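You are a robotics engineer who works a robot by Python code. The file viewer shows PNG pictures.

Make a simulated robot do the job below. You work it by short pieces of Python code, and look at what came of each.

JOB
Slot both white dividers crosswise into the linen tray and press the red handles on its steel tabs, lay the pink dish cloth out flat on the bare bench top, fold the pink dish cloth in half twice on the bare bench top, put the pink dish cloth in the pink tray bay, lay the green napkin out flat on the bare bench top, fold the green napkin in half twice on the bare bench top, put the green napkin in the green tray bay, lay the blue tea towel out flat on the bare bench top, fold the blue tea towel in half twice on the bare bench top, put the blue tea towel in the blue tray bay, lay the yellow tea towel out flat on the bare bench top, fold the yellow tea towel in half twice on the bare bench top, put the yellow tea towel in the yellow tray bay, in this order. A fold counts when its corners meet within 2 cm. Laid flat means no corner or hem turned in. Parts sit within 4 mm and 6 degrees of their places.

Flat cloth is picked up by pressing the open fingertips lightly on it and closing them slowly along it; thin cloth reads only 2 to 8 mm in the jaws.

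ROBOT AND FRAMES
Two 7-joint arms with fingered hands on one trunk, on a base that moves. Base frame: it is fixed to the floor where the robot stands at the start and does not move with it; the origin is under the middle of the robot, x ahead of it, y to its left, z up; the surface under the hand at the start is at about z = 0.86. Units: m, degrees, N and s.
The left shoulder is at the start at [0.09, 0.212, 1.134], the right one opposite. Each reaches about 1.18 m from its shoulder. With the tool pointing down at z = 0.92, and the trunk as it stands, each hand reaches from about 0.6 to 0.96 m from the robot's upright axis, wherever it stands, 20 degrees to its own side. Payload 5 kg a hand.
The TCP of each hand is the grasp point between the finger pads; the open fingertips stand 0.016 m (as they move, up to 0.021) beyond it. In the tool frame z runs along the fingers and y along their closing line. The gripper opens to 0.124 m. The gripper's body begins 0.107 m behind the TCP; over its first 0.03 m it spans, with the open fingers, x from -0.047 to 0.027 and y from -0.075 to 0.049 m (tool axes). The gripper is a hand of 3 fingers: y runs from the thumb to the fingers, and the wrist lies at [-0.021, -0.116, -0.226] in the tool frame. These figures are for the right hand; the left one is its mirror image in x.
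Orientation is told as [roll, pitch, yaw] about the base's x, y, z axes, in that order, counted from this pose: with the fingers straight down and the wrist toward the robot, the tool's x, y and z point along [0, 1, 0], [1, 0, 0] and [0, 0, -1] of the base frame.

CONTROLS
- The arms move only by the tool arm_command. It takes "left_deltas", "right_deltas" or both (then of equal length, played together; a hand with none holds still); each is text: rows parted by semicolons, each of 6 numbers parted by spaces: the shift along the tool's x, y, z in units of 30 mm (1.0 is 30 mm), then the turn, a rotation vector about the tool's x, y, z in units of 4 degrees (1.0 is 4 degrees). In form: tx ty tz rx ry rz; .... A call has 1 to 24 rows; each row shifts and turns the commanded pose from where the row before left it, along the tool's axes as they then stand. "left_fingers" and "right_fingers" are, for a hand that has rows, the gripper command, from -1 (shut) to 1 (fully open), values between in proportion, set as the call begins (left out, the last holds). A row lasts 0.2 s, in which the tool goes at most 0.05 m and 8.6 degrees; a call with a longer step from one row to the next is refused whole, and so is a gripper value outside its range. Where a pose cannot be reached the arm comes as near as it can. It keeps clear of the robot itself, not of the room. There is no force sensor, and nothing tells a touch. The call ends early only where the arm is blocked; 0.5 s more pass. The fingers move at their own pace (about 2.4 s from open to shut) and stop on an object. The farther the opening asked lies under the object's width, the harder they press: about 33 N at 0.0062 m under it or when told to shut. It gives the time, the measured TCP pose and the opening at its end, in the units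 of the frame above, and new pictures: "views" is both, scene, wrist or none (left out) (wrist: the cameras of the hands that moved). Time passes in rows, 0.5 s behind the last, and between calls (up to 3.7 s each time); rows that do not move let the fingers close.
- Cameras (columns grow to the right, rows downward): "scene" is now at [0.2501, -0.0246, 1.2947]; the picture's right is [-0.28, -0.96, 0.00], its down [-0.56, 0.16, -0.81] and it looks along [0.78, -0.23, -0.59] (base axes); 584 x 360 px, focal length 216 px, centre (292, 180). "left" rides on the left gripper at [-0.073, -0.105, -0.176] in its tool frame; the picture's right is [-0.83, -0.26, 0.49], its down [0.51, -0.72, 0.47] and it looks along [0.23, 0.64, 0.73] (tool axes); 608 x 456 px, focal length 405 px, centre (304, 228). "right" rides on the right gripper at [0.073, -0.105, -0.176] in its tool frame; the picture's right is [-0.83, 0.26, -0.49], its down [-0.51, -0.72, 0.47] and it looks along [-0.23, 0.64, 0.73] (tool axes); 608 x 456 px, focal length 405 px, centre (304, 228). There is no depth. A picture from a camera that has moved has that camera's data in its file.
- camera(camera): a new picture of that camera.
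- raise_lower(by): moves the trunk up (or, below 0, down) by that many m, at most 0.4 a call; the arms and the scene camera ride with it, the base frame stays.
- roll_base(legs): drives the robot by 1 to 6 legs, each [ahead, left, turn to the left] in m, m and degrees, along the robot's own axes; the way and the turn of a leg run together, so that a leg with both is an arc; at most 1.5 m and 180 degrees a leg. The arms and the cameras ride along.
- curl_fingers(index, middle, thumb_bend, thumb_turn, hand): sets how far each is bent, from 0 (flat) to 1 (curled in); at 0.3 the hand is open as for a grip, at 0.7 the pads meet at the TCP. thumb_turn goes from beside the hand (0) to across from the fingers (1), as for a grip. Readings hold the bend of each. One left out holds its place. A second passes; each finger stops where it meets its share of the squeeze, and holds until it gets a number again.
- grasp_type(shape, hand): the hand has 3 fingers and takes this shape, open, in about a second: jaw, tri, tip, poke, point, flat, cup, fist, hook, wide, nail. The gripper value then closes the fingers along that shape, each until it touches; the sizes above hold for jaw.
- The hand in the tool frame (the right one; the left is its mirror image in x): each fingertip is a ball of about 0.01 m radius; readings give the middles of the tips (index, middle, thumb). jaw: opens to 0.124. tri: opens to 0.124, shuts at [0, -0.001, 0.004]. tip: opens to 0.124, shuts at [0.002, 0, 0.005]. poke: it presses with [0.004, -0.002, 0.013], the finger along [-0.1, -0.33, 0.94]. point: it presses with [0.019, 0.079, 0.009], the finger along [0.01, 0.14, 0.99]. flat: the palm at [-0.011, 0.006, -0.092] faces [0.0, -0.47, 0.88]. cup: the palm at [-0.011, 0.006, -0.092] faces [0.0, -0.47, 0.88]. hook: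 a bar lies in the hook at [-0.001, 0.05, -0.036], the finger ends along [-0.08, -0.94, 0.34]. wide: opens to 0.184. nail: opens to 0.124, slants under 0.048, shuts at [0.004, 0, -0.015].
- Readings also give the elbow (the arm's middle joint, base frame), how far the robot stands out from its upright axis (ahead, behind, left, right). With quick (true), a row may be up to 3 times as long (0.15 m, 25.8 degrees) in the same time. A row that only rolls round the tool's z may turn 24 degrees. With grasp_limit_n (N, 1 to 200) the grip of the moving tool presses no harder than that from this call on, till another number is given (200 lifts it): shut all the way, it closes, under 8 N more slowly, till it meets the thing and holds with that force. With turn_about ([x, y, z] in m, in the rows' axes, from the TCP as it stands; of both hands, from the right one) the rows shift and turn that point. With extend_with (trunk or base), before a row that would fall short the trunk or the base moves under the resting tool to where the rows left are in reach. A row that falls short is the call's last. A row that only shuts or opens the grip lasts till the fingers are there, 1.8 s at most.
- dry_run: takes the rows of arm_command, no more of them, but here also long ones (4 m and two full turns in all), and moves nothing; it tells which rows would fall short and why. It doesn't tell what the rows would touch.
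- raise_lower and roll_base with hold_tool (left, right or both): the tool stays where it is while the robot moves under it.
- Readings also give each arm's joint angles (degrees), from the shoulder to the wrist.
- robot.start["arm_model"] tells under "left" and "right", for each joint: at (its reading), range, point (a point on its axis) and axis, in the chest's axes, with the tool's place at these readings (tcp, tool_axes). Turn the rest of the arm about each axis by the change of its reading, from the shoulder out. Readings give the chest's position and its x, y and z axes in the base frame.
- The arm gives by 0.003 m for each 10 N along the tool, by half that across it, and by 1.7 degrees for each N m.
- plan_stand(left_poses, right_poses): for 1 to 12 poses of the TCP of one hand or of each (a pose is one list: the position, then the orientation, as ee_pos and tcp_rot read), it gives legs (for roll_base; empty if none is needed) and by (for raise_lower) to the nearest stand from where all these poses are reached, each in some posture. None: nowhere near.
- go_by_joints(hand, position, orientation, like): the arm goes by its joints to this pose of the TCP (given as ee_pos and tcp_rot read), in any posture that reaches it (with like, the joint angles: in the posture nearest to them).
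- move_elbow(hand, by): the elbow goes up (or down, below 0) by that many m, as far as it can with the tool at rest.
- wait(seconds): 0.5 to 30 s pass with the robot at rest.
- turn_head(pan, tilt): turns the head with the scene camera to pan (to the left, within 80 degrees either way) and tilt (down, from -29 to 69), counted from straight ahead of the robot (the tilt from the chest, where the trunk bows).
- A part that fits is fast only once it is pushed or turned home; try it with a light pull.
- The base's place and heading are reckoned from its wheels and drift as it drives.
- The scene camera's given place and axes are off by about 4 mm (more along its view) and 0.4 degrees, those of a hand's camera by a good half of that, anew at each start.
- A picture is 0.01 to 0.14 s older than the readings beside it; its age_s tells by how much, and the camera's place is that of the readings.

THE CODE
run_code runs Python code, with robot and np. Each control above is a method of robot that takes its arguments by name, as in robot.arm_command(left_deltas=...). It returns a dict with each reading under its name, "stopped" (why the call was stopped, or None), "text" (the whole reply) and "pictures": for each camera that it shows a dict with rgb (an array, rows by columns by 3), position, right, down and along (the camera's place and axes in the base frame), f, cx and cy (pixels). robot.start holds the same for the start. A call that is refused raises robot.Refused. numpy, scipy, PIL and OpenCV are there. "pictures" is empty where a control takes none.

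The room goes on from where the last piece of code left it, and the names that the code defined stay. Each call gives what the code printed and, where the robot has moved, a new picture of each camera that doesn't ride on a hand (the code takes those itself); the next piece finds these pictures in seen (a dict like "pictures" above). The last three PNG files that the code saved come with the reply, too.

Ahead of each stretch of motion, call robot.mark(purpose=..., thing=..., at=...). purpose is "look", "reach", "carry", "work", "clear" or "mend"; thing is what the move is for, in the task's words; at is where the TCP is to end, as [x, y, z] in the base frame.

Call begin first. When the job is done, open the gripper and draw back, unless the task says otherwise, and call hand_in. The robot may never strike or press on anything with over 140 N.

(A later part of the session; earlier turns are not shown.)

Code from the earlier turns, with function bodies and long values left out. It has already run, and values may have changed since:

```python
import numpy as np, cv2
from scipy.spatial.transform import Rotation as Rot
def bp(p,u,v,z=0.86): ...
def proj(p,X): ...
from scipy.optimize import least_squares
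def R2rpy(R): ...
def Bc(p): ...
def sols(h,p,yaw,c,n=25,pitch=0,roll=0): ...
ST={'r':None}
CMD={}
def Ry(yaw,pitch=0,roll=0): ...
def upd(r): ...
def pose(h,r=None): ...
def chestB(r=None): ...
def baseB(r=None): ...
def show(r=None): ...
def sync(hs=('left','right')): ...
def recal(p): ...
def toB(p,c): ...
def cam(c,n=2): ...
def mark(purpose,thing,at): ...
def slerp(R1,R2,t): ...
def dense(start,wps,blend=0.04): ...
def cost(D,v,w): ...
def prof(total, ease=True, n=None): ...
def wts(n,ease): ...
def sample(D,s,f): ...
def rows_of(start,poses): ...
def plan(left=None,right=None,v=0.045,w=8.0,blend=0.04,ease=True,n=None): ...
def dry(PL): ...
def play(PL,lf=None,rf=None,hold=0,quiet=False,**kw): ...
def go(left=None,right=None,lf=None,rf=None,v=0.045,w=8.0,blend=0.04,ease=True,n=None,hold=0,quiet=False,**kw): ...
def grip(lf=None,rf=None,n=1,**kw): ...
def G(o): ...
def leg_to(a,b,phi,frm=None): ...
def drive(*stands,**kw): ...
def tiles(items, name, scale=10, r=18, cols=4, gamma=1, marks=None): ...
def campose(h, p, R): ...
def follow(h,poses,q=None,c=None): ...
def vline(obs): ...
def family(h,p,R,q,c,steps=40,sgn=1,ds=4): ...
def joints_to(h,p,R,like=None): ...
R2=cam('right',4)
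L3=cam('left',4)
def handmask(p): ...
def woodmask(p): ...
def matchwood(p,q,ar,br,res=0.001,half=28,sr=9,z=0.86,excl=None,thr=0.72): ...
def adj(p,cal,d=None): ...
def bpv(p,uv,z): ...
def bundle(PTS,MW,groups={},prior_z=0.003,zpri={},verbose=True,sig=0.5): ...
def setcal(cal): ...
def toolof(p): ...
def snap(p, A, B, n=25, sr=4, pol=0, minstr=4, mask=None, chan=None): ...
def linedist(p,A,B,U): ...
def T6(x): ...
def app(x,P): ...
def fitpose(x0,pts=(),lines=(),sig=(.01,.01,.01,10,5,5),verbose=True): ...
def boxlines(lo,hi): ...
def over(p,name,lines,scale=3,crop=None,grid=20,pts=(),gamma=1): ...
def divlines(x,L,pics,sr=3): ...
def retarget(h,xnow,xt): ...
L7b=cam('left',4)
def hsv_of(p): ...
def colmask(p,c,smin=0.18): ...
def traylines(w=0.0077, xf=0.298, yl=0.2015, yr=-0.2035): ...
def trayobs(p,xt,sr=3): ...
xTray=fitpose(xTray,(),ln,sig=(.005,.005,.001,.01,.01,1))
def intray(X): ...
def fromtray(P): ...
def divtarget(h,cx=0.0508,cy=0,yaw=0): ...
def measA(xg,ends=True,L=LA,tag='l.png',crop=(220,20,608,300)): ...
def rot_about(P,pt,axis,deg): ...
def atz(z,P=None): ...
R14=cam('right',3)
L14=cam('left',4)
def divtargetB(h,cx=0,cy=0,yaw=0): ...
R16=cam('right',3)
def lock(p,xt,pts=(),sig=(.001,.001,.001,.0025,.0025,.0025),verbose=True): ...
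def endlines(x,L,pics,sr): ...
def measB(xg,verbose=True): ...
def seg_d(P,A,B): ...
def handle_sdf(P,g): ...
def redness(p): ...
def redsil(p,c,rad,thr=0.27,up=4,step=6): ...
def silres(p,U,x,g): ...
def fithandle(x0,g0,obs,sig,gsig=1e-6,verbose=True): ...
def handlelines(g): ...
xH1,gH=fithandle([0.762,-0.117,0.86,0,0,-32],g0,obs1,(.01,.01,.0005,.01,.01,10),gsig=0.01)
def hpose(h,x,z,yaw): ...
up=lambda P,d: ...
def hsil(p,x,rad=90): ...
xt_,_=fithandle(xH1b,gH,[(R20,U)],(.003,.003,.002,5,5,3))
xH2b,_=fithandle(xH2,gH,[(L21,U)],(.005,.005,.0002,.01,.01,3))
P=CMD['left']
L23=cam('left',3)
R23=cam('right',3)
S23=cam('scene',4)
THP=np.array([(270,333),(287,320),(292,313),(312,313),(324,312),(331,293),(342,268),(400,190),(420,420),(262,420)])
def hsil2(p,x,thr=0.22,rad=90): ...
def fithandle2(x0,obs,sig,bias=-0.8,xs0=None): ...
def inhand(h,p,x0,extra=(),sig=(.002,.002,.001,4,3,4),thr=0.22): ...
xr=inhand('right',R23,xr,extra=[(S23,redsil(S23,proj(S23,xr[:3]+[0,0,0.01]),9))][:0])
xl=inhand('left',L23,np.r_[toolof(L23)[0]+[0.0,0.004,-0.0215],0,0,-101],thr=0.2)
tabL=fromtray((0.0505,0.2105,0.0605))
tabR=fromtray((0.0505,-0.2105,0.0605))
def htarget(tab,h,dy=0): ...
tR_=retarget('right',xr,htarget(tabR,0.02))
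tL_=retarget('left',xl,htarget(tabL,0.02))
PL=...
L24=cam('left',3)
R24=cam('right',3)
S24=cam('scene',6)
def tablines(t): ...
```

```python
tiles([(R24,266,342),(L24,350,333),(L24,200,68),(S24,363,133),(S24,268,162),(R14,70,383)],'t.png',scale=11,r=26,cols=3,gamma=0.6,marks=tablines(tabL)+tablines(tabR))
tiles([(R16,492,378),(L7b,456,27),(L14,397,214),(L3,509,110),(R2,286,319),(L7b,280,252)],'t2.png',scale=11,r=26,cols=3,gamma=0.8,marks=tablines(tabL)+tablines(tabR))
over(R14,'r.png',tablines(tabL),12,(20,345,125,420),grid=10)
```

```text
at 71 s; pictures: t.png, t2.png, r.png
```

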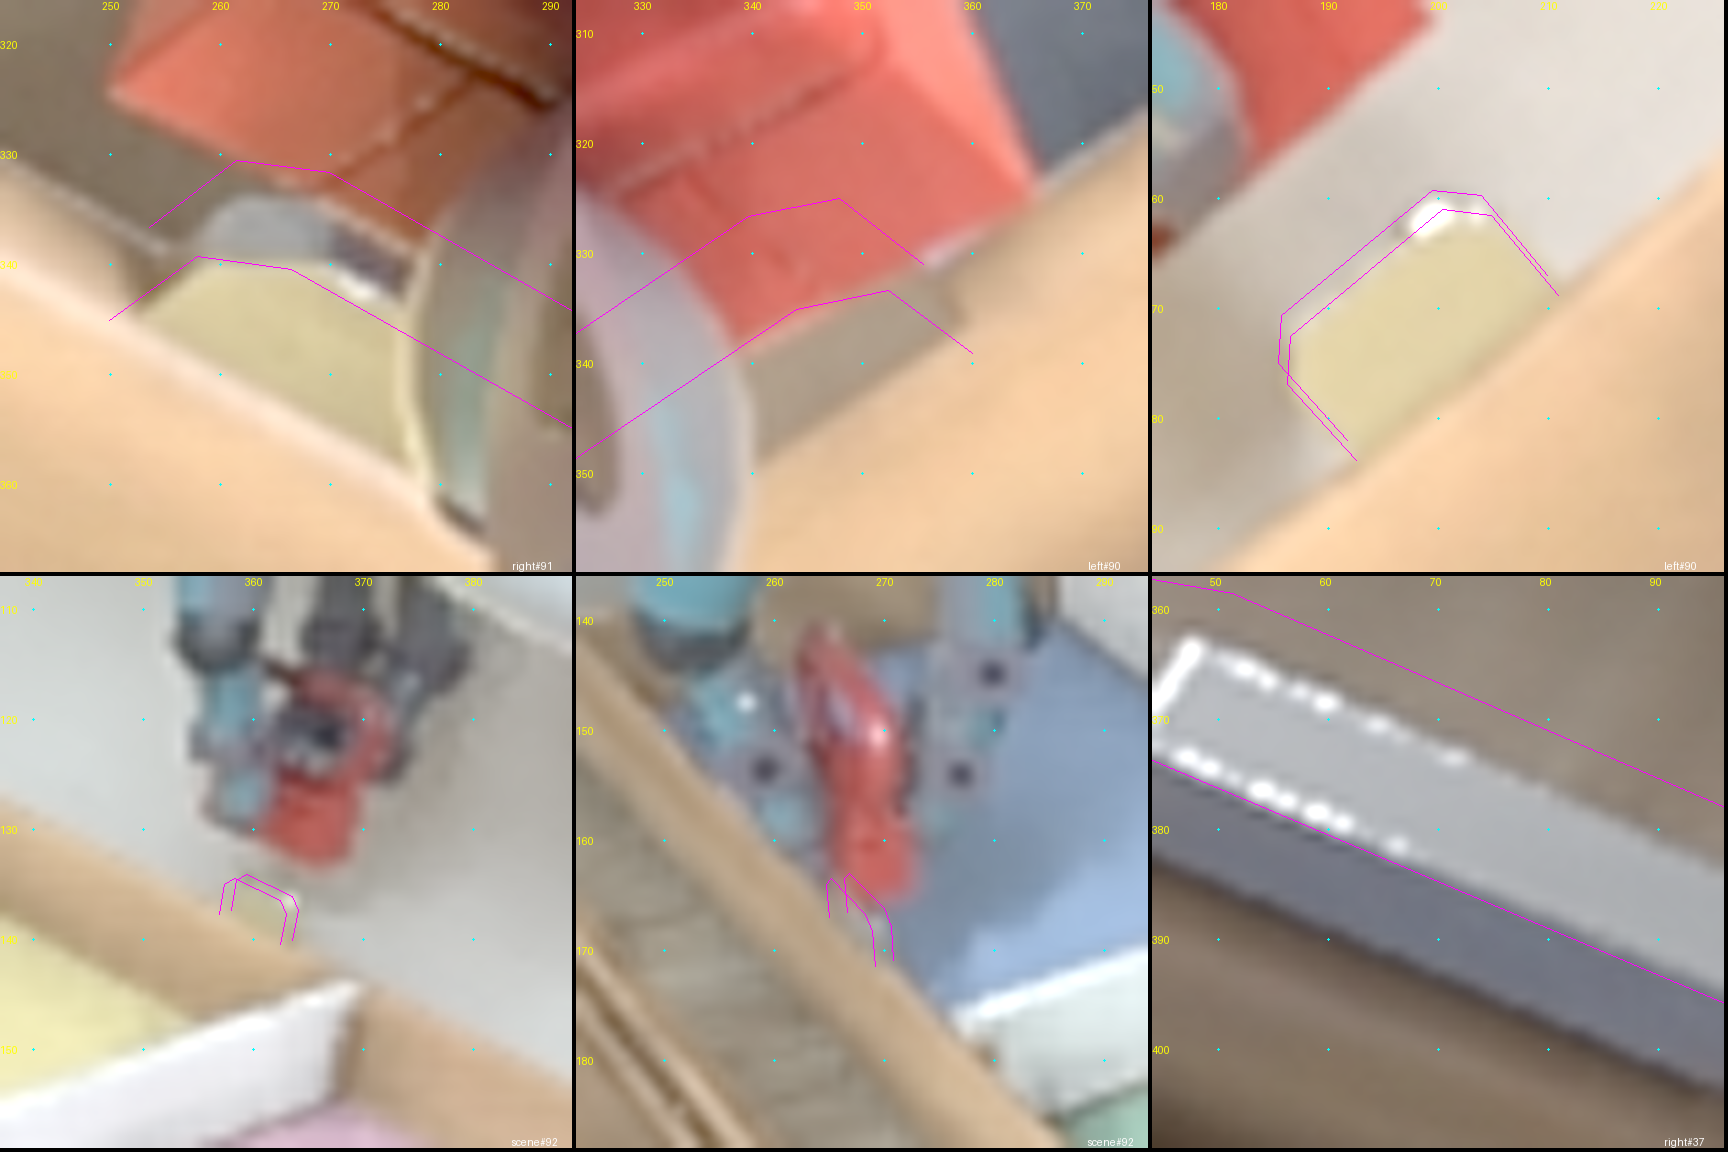

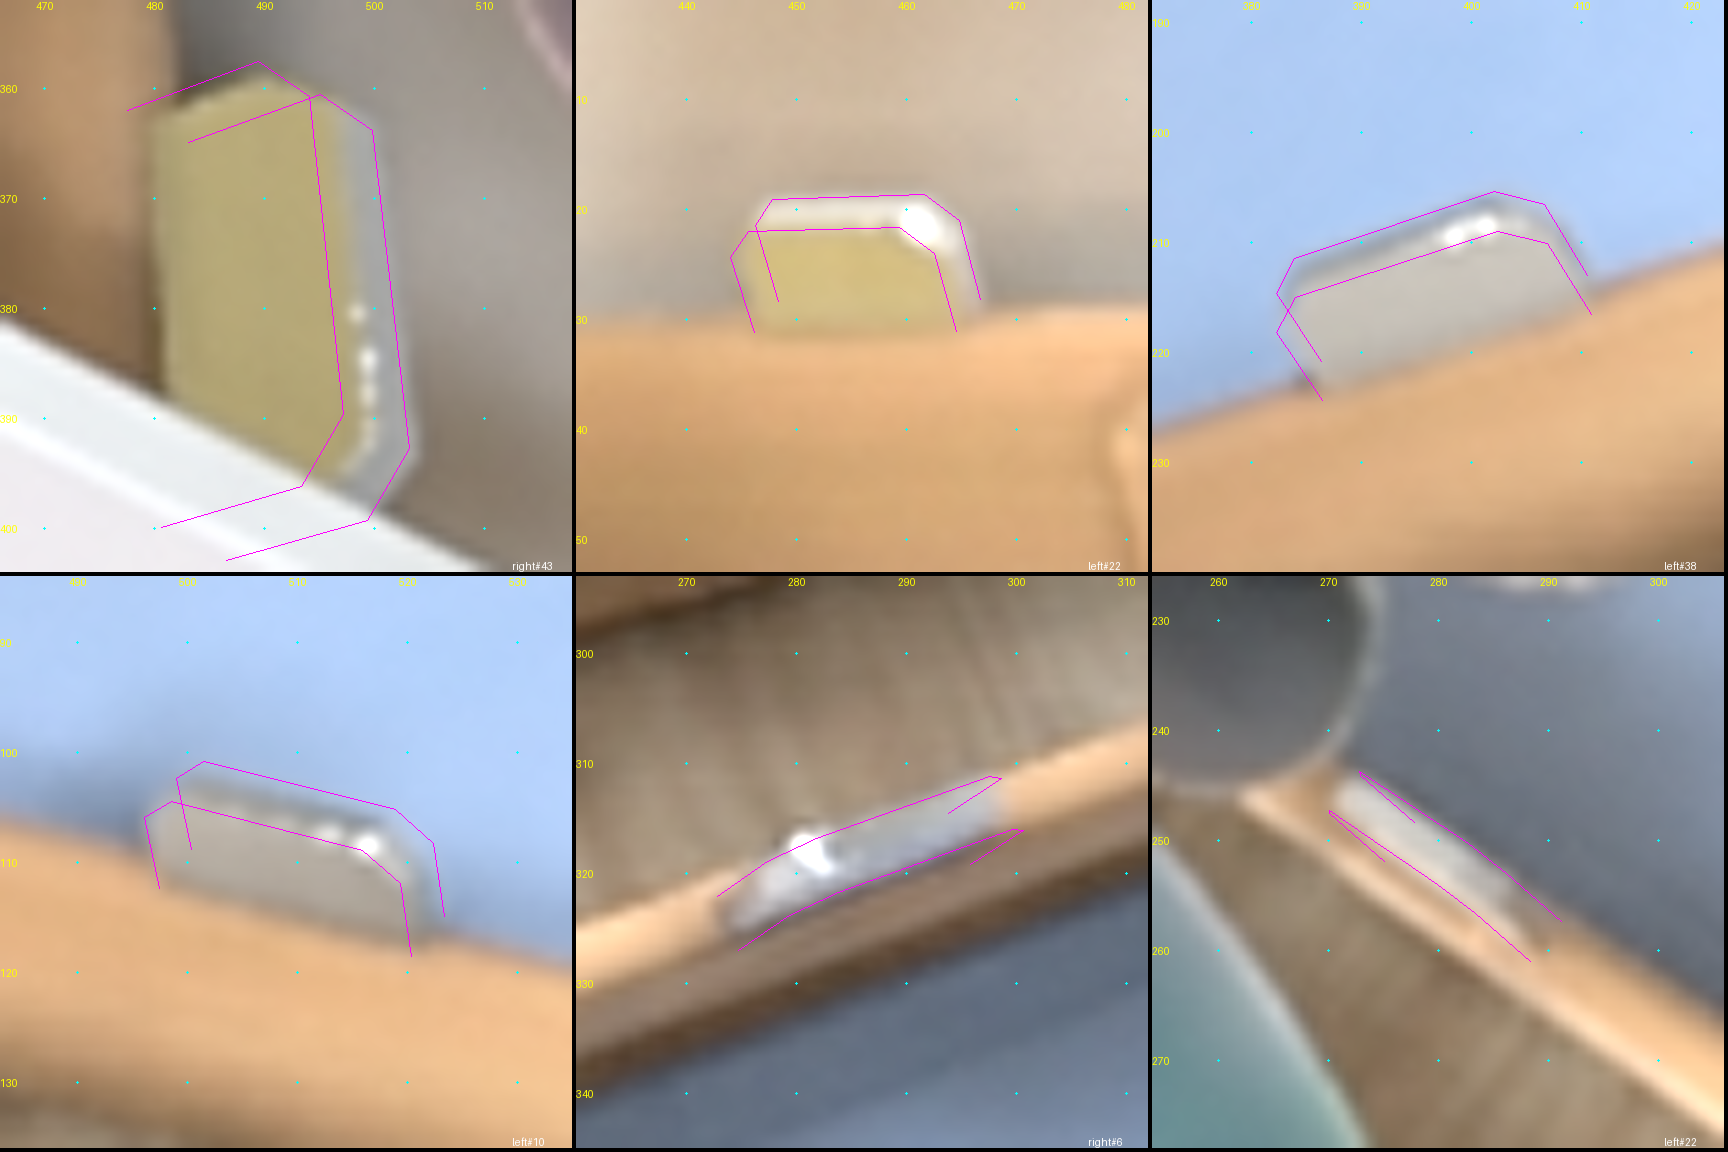

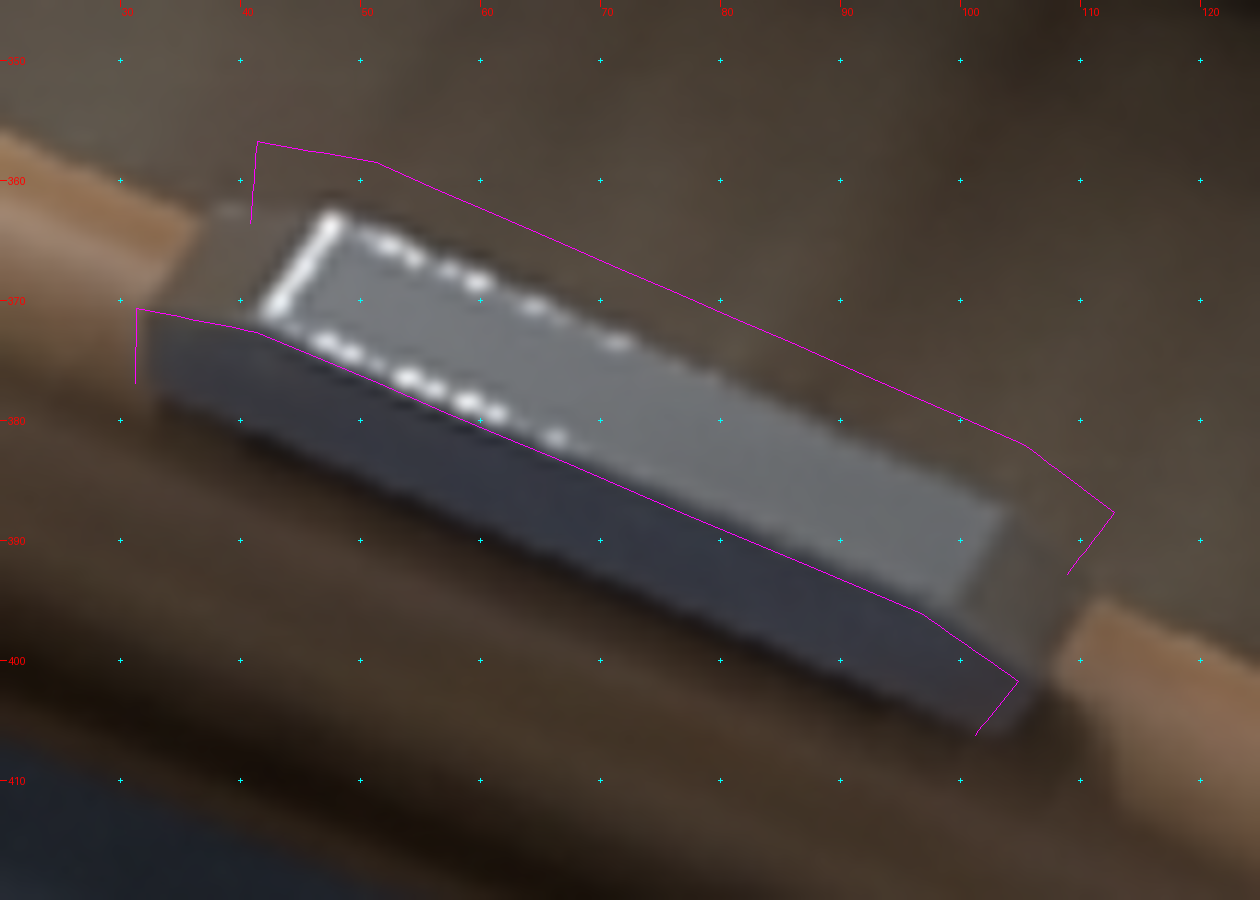

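```python
HT=0.060;HB=0.0455
def tablines(t): 
    return [t+np.array([(-.015,y,HB-HT),(-.015,y,-.004),(-.011,y,0),(.011,y,0),(.015,y,-.004),(.015,y,HB-HT)]) for y in(-.002,.002)]
zt=xTray[2]+HT; zb_=xTray[2]+HB
cR=[bp(R24,268,340,zt)-[.011,.002,0],bp(R24,259.5,339.7,zt-.004)-[.015,.002,-.004],bp(R24,252.3,345.5,zb_)-[.015,.002,HB-HT]]
cL=[bp(L24,359.3,336.5,zb_)-[-.015,.002,HB-HT]]
print(np.array(cR),cL, 'edge',bp(L24,341,348.5,zb_))
def predict(h,p,pold,xold):
    t0,R0_=toolof(pold);t1,R1_=toolof(p);R,t=T6(xold);D=R1_@R0_.T
    e=Rot.from_matrix(D@R).as_euler('xyz',degrees=True)
    if e[2]>0: e[2]-=360
    return np.r_[D@(t-t0)+t1,e]
xr2=inhand('right',R24,predict('right',R24,R23,xr),extra=[(S24,redsil(S24,(365,125),12,thr=0.2)[:0])][:0]); xl2=inhand('left',L24,predict('left',L24,L23,xl),thr=0.2)
```

```text
[[ 0.9369 -0.7485  0.9263]
 [ 0.9367 -0.748   0.9263]
 [ 0.9366 -0.7476  0.9263]] [array([ 0.9347, -0.3277,  0.9263])] edge [ 0.9332 -0.3259  0.9118]
handle [   0.9394   -0.7486    0.9451   -1.3304    1.5077 -177.7699] sd [0.12 0.13 0.35 0.29 0.23 0.52] [(157, -0.77, 0.65)]
handle [   0.9394   -0.7486    0.9451   -1.3304    1.5077 -177.7699] sd [0.12 0.13 0.35 0.29 0.23 0.52] [(157, -0.77, 0.65)]
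 in tool: bottom centre [-0.0066 -0.0029  0.0208] up [-0.014   0.0477 -0.9988] long [-0.9999 -0.0038  0.0138]
handle [   0.9327   -0.323     0.9472   -1.343     0.7285 -186.1081] sd [0.05 0.33 0.61 0.23 0.19 0.48] [(164, -0.69, 0.56)]
handle [   0.9326   -0.323     0.9472   -1.3512    0.6679 -186.1968] sd [0.06 0.34 0.63 0.23 0.19 0.48] [(164, -0.71, 0.56)]
 in tool: bottom centre [ 0.0031 -0.0062  0.018 ] up [-0.0322  0.0259 -0.9991] long [-0.9993  0.0184  0.0327]
at 71 s; pictures: r.png, l.png
```

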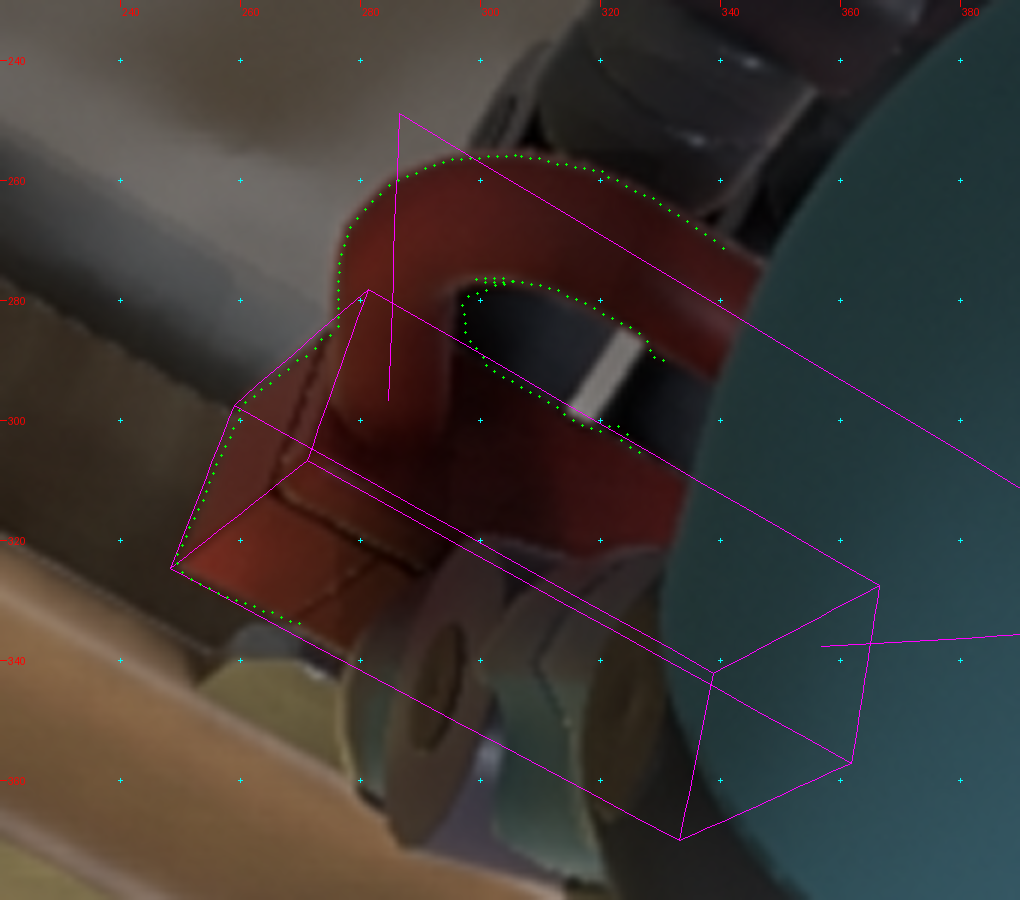

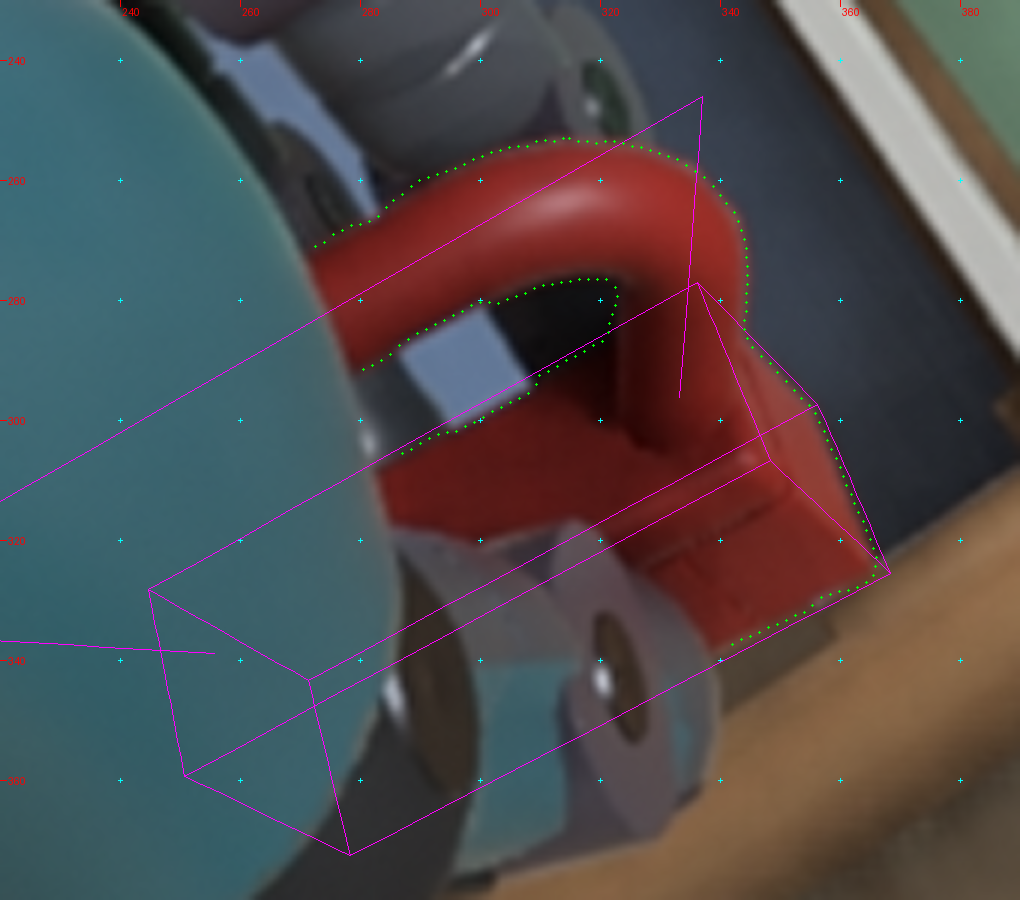

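```python
print(ST['r']['left_fingertips'],ST['r']['right_fingertips'])
def tipy(h):
    f=np.array(ST['r'][h+'_fingertips']); return ((f[0,1]+f[1,1])/2+f[2,1])/2
print(tipy('left'),tipy('right'))
def inhand2(h,p,x0,zin=0.0213,thr=0.22):
    tp,tR=toolof(p); x=np.array(x0,float); d=tR.T@(x[:3]-tp); k=(zin-d[2]); los=x[:3]-p['position']; x[:3]+=los/(tR[:,2]@los)*k
    return inhand(h,p,x,sig=(.003,.003,.00005,4,3,4),thr=thr)
xr2=inhand2('right',R24,xr2); xl2=inhand2('left',L24,xl2,thr=0.2)
tiles([(S24,363,130),(S24,268,158),(L24,190,55)],'t.png',scale=14,r=20,cols=3,gamma=0.7,marks=[app(x,l) for x in (xr2,xl2) for l in handlelines(gH)]+tablines(tabL)+tablines(tabR))
```

```text
[[-0.0127, 0.0136, 0.0055], [0.0164, 0.0141, 0.0045], [-0.0001, -0.0182, 0.0036]] [[0.0064, 0.0137, 0.0055], [-0.0155, 0.0139, 0.005], [-0.0017, -0.017, 0.0032]]
-0.0021750000000000007 -0.0016000000000000007
handle [   0.9393   -0.7489    0.9446   -1.4197    1.4842 -177.6765] sd [0.1  0.27 0.05 0.24 0.09 0.54] [(157, -0.73, 0.65)]
handle [   0.9393   -0.7489    0.9446   -1.4197    1.4842 -177.6765] sd [0.1  0.27 0.05 0.24 0.09 0.54] [(157, -0.73, 0.65)]
 in tool: bottom centre [-0.0067 -0.0026  0.0213] up [-0.0136  0.0493 -0.9987] long [-0.9999 -0.0022  0.0135]
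handle [   0.9332   -0.3249    0.9438   -2.2805    0.6559 -186.8581] sd [0.14 0.21 0.05 0.19 0.23 0.44] [(164, -0.67, 0.59)]
handle [   0.9332   -0.3249    0.9438   -2.2805    0.6559 -186.8581] sd [0.14 0.21 0.05 0.19 0.23 0.44] [(164, -0.67, 0.59)]
 in tool: bottom centre [ 0.0039 -0.0045  0.0213] up [-0.0321  0.042  -0.9985] long [-0.9994  0.0068  0.0324]
at 71 s; pictures: r.png, l.png, t.png
```

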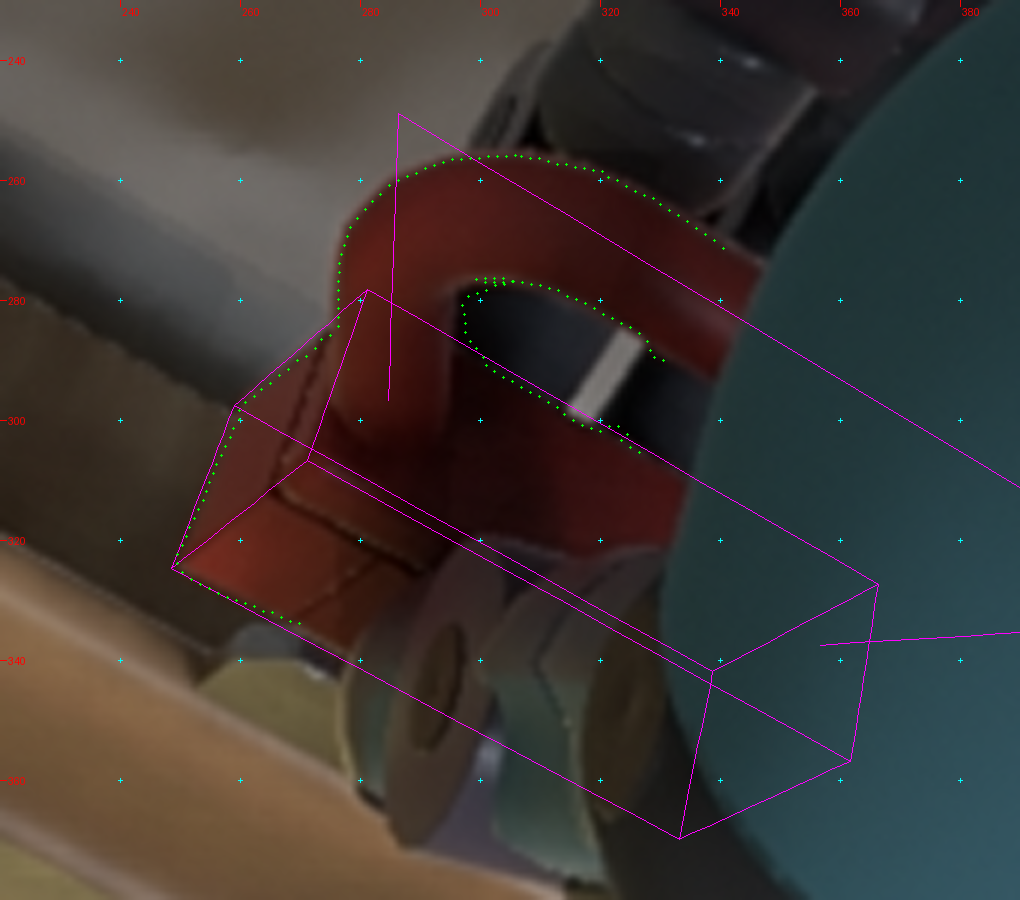

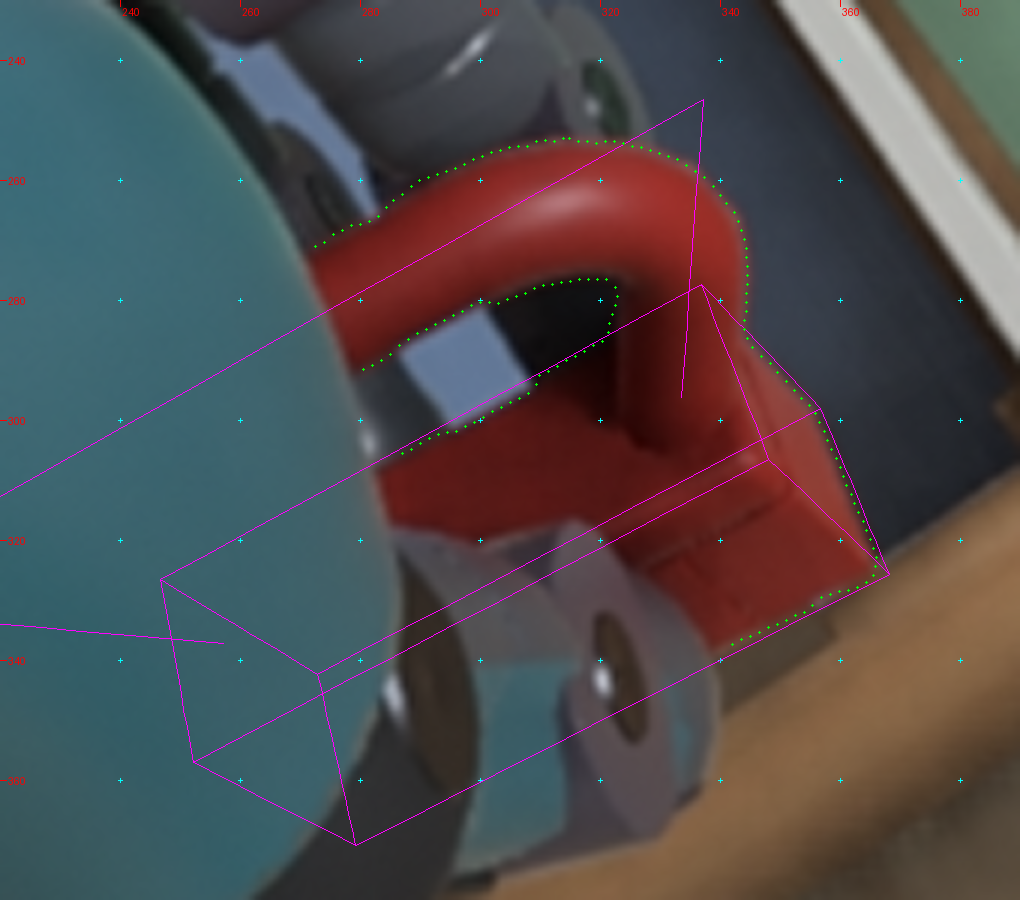

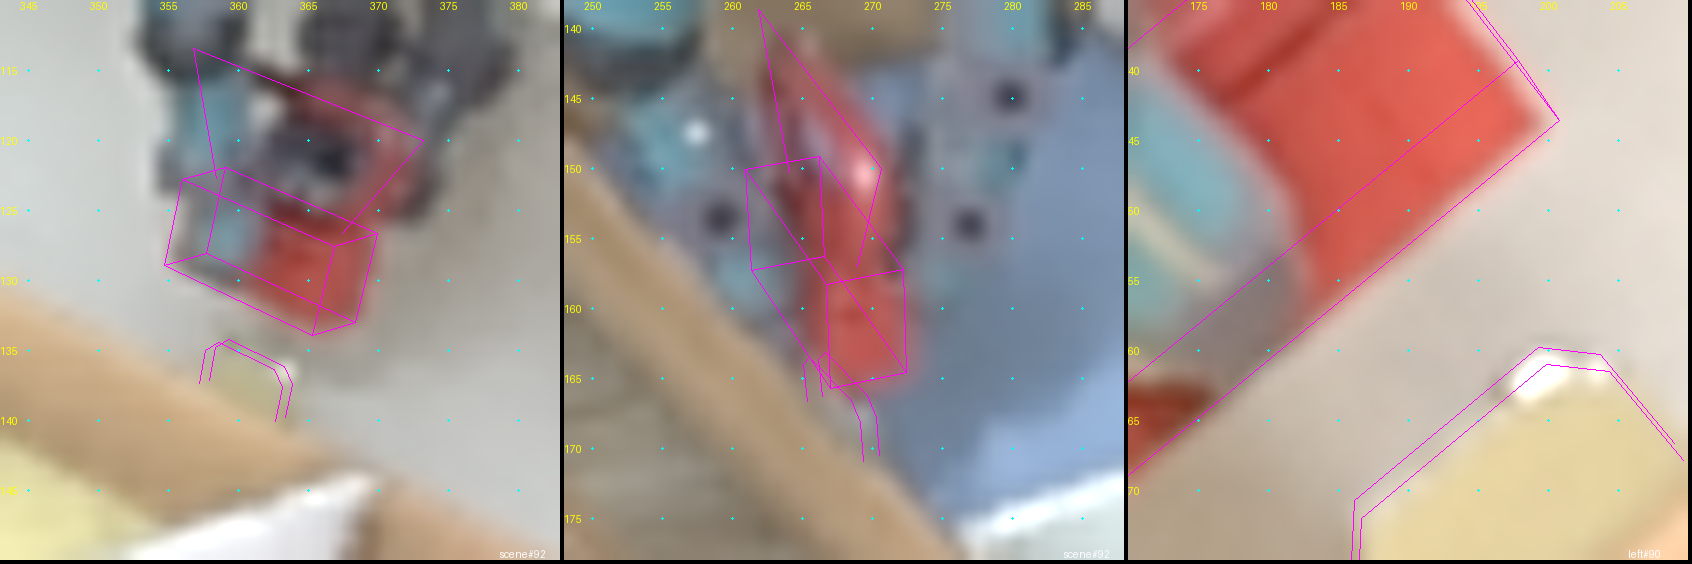

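```python
tabRp=np.array([0.9368,-0.7481,zt]); tabLp=np.array([0.9349,-0.3277,zt])
go(right=[retarget('right',xr2,htarget(tabRp,0.004))],left=[retarget('left',xl2,htarget(tabLp,0.004))],n=3,hold=1)
def measH(prev):
    L_=cam('left',3);R_=cam('right',3);S_=cam('scene',6)
    xr_=inhand2('right',R_,predict('right',R_,prev['R'],prev['xr'])); xl_=inhand2('left',L_,predict('left',L_,prev['L'],prev['xl']),thr=0.2)
    print('tip y',tipy('left'),tipy('right'))
    tiles([(R_,266,335),(L_,350,333),(S_,363,133),(S_,268,162)],'t.png',scale=14,r=26,cols=2,gamma=0.6,marks=tablines(tabLp)+tablines(tabRp)+[app(x,l) for x in (xr_,xl_) for l in handlelines(gH)[:8:2]])
    return dict(L=L_,R=R_,S=S_,xr=xr_,xl=xl_)
H1=measH(dict(L=L24,R=R24,xr=xr2,xl=xl2))
```

```text
t 72.6 stopped: None base [  0.1485  -0.0008 -14.7   ] chest z 1.1421
  left [ 0.9326 -0.3313  0.9503] [ -2.   -2.4 -90.4] open 0.0089 elb [0.76 0.17 1.06] q [113  18 -67  74  92 -70 -23] err [-0.8  0.5 -2.9]
  right [ 0.9431 -0.7497  0.9505] [ -0.4  -2.9 -89.8] open 0.0097 elb [ 0.48 -0.6   1.13] q [122  40 -81  58  45 -96  87] err [ 1.2  1.6 -1.9]
handle [   0.9373   -0.7481    0.9293    0.2423    0.1648 -179.6824] sd [0.16 0.28 0.05 0.22 0.22 0.54] [(159, -0.84, 0.58)]
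handle [   0.9373   -0.7481    0.9293    0.2423    0.1648 -179.6824] sd [0.16 0.28 0.05 0.22 0.22 0.54] [(159, -0.84, 0.58)]
 in tool: bottom centre [-0.0066 -0.0024  0.0213] up [-0.0118  0.0482 -0.9988] long [-0.9999  0.002   0.012 ]
handle [   0.9368   -0.327     0.9303    0.8864    2.323  -165.8189] sd [0.17 0.28 0.05 0.25 0.25 0.52] [(172, -0.67, 0.96)]
handle [   0.9368   -0.327     0.9303    0.963     2.4527 -165.7538] sd [0.18 0.26 0.05 0.23 0.25 0.54] [(182, -0.67, 1.0)]
 in tool: bottom centre [ 0.0045 -0.0055  0.0212] up [-0.0815  0.0374 -0.9961] long [-0.9643  0.2494  0.0882]
tip y -0.0026499999999999996 -0.0016000000000000007
at 73 s; pictures: scene, r.png, l.png, t.png
```

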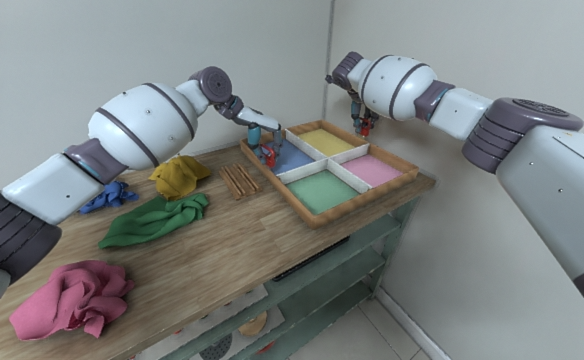

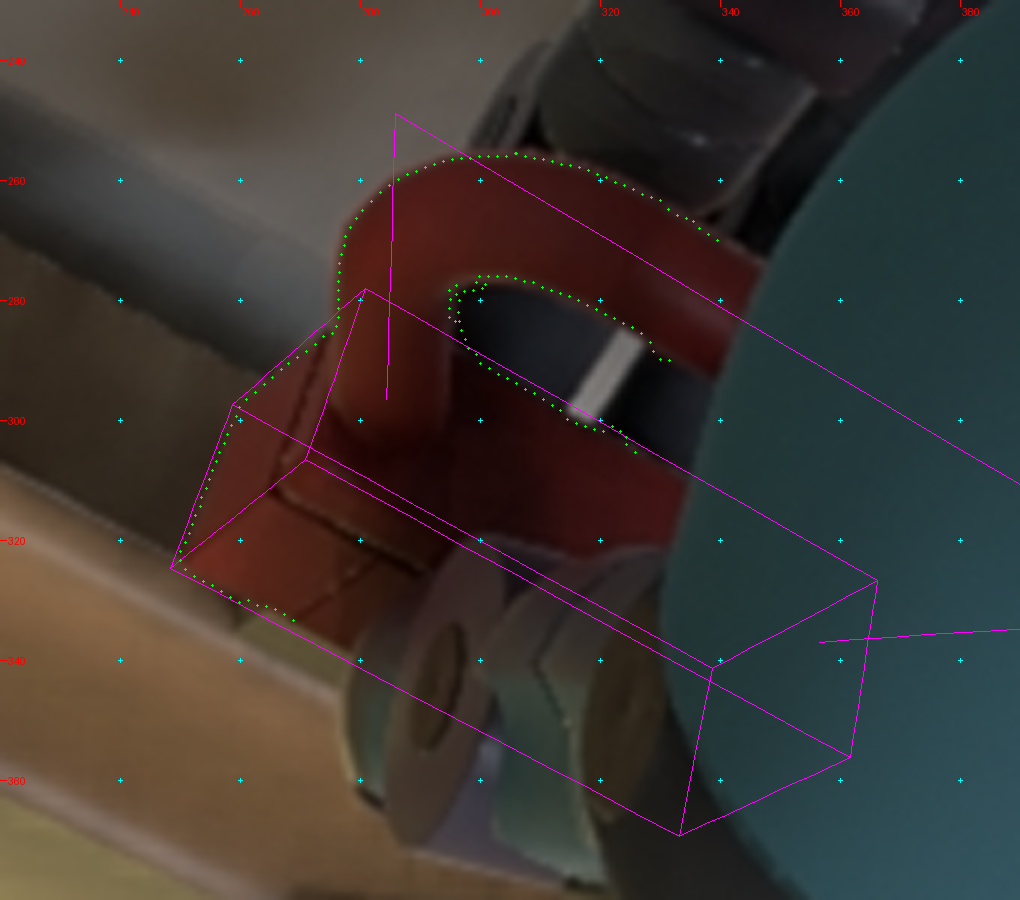

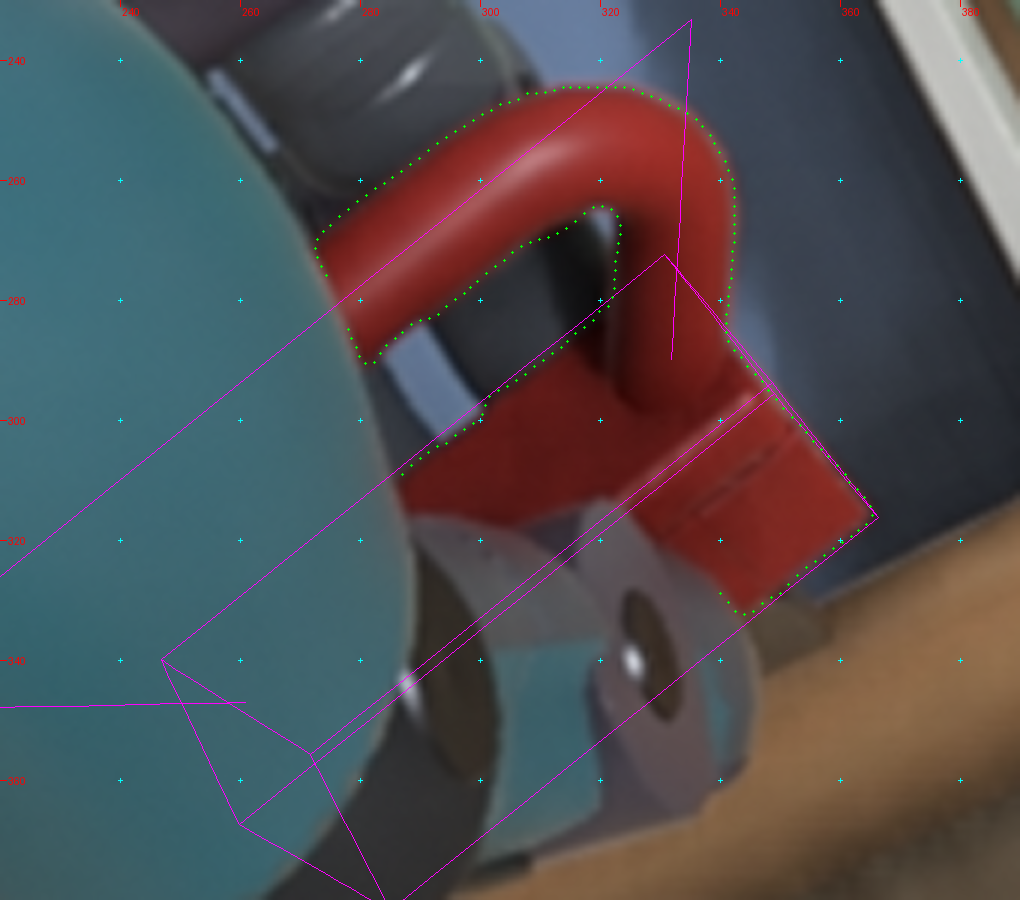

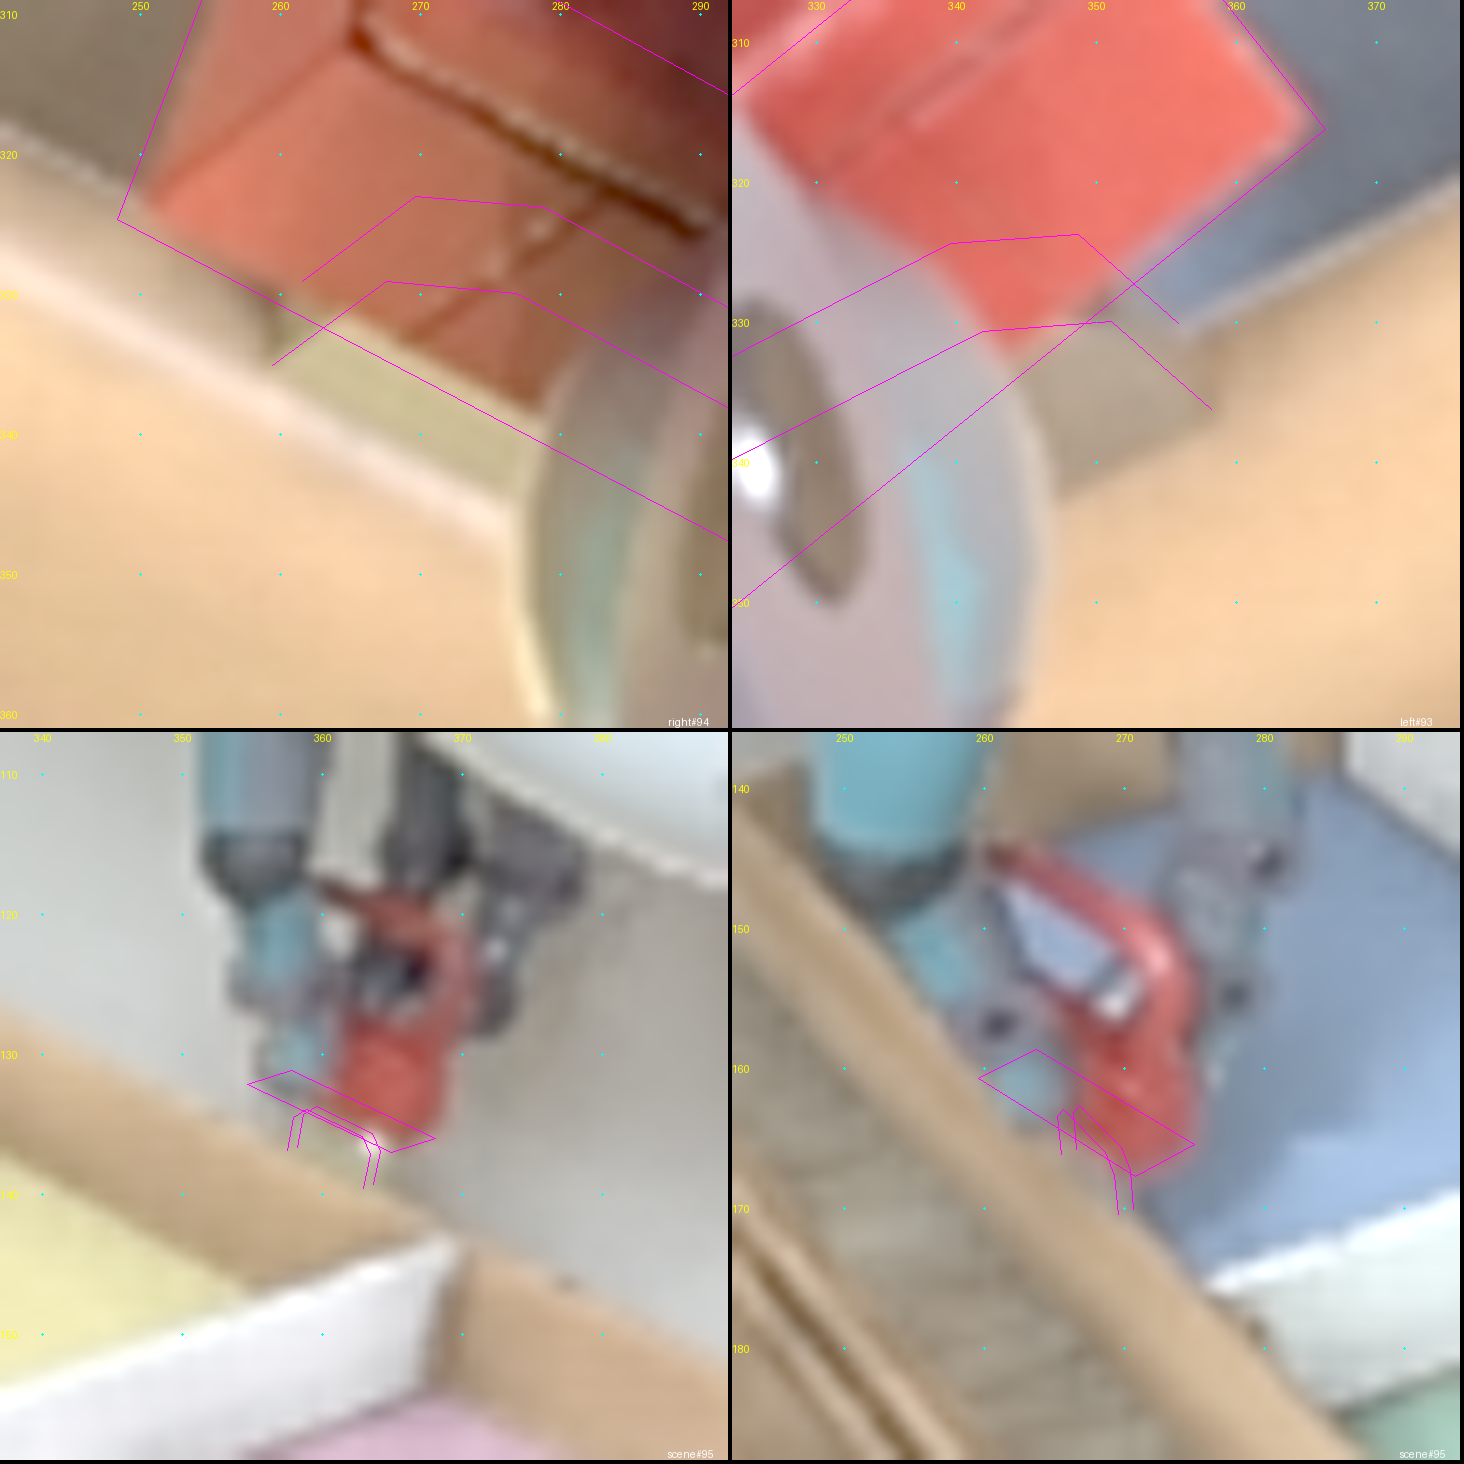

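```python
print(ST['r']['left_fingertips'],ST['r']['left_bend'])
mark('work','red handle',(0.943,-0.75,0.932))
P=CMD['right']
play({'right':[(P[0]+[-0.0003,0,-d],P[1]) for d in (0.002,0.0045,0.007,0.009)]},hold=1)
print(ST['r']['left_fingertips'],ST['r']['left_bend'])
H2=measH(H1)
```

```text
[[-0.0071, 0.0142, 0.0049], [0.0156, 0.011, 0.0031], [-0.0033, -0.0179, 0.0042]] [0.66, 0.7, 0.65, 1.0]
t 73.6 stopped: None base [  0.1484  -0.0007 -14.7   ] chest z 1.1421
  left [ 0.9328 -0.3307  0.9501] [ -2.   -2.4 -90.4] open 0.0091 elb [0.76 0.17 1.06] q [113  18 -67  74  92 -70 -24] err [-0.6  1.1 -3.1]
  right [ 0.9435 -0.7518  0.9431] [ -0.5  -2.9 -89.7] open 0.0098 elb [ 0.48 -0.6   1.12] q [122  41 -81  58  45 -96  87] err [ 2.  -0.6 -0.3]
[[-0.0071, 0.0142, 0.0049], [0.0161, 0.0112, 0.0041], [-0.0007, -0.0188, 0.0029]] [0.66, 0.69, 0.65, 1.0]
handle [   0.9382   -0.7481    0.9218    0.1008    0.1513 -179.743 ] sd [0.15 0.26 0.05 0.21 0.23 0.49] [(152, -0.83, 0.56)]
handle [   0.9382   -0.7481    0.9218    0.1008    0.1513 -179.743 ] sd [0.15 0.26 0.05 0.21 0.23 0.49] [(152, -0.83, 0.56)]
 in tool: bottom centre [-0.0066 -0.0025  0.0213] up [-0.0146  0.0492 -0.9987] long [-1.     -0.0011  0.0146]
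handle [   0.9373   -0.3268    0.9289    0.3581    1.3802 -170.6249] sd [0.17 0.27 0.05 0.24 0.24 0.51] [(167, -0.5, 0.81)]
handle [   0.9373   -0.3268    0.9289    0.343     1.398  -170.6898] sd [0.17 0.27 0.05 0.25 0.24 0.52] [(166, -0.49, 0.67)]
 in tool: bottom centre [ 0.0052 -0.005   0.0213] up [-0.0596  0.0428 -0.9974] long [-0.9836  0.1676  0.0658]
tip y -0.0030500000000000006 -0.0016000000000000007
at 74 s; pictures: scene, r.png, l.png, t.png
```

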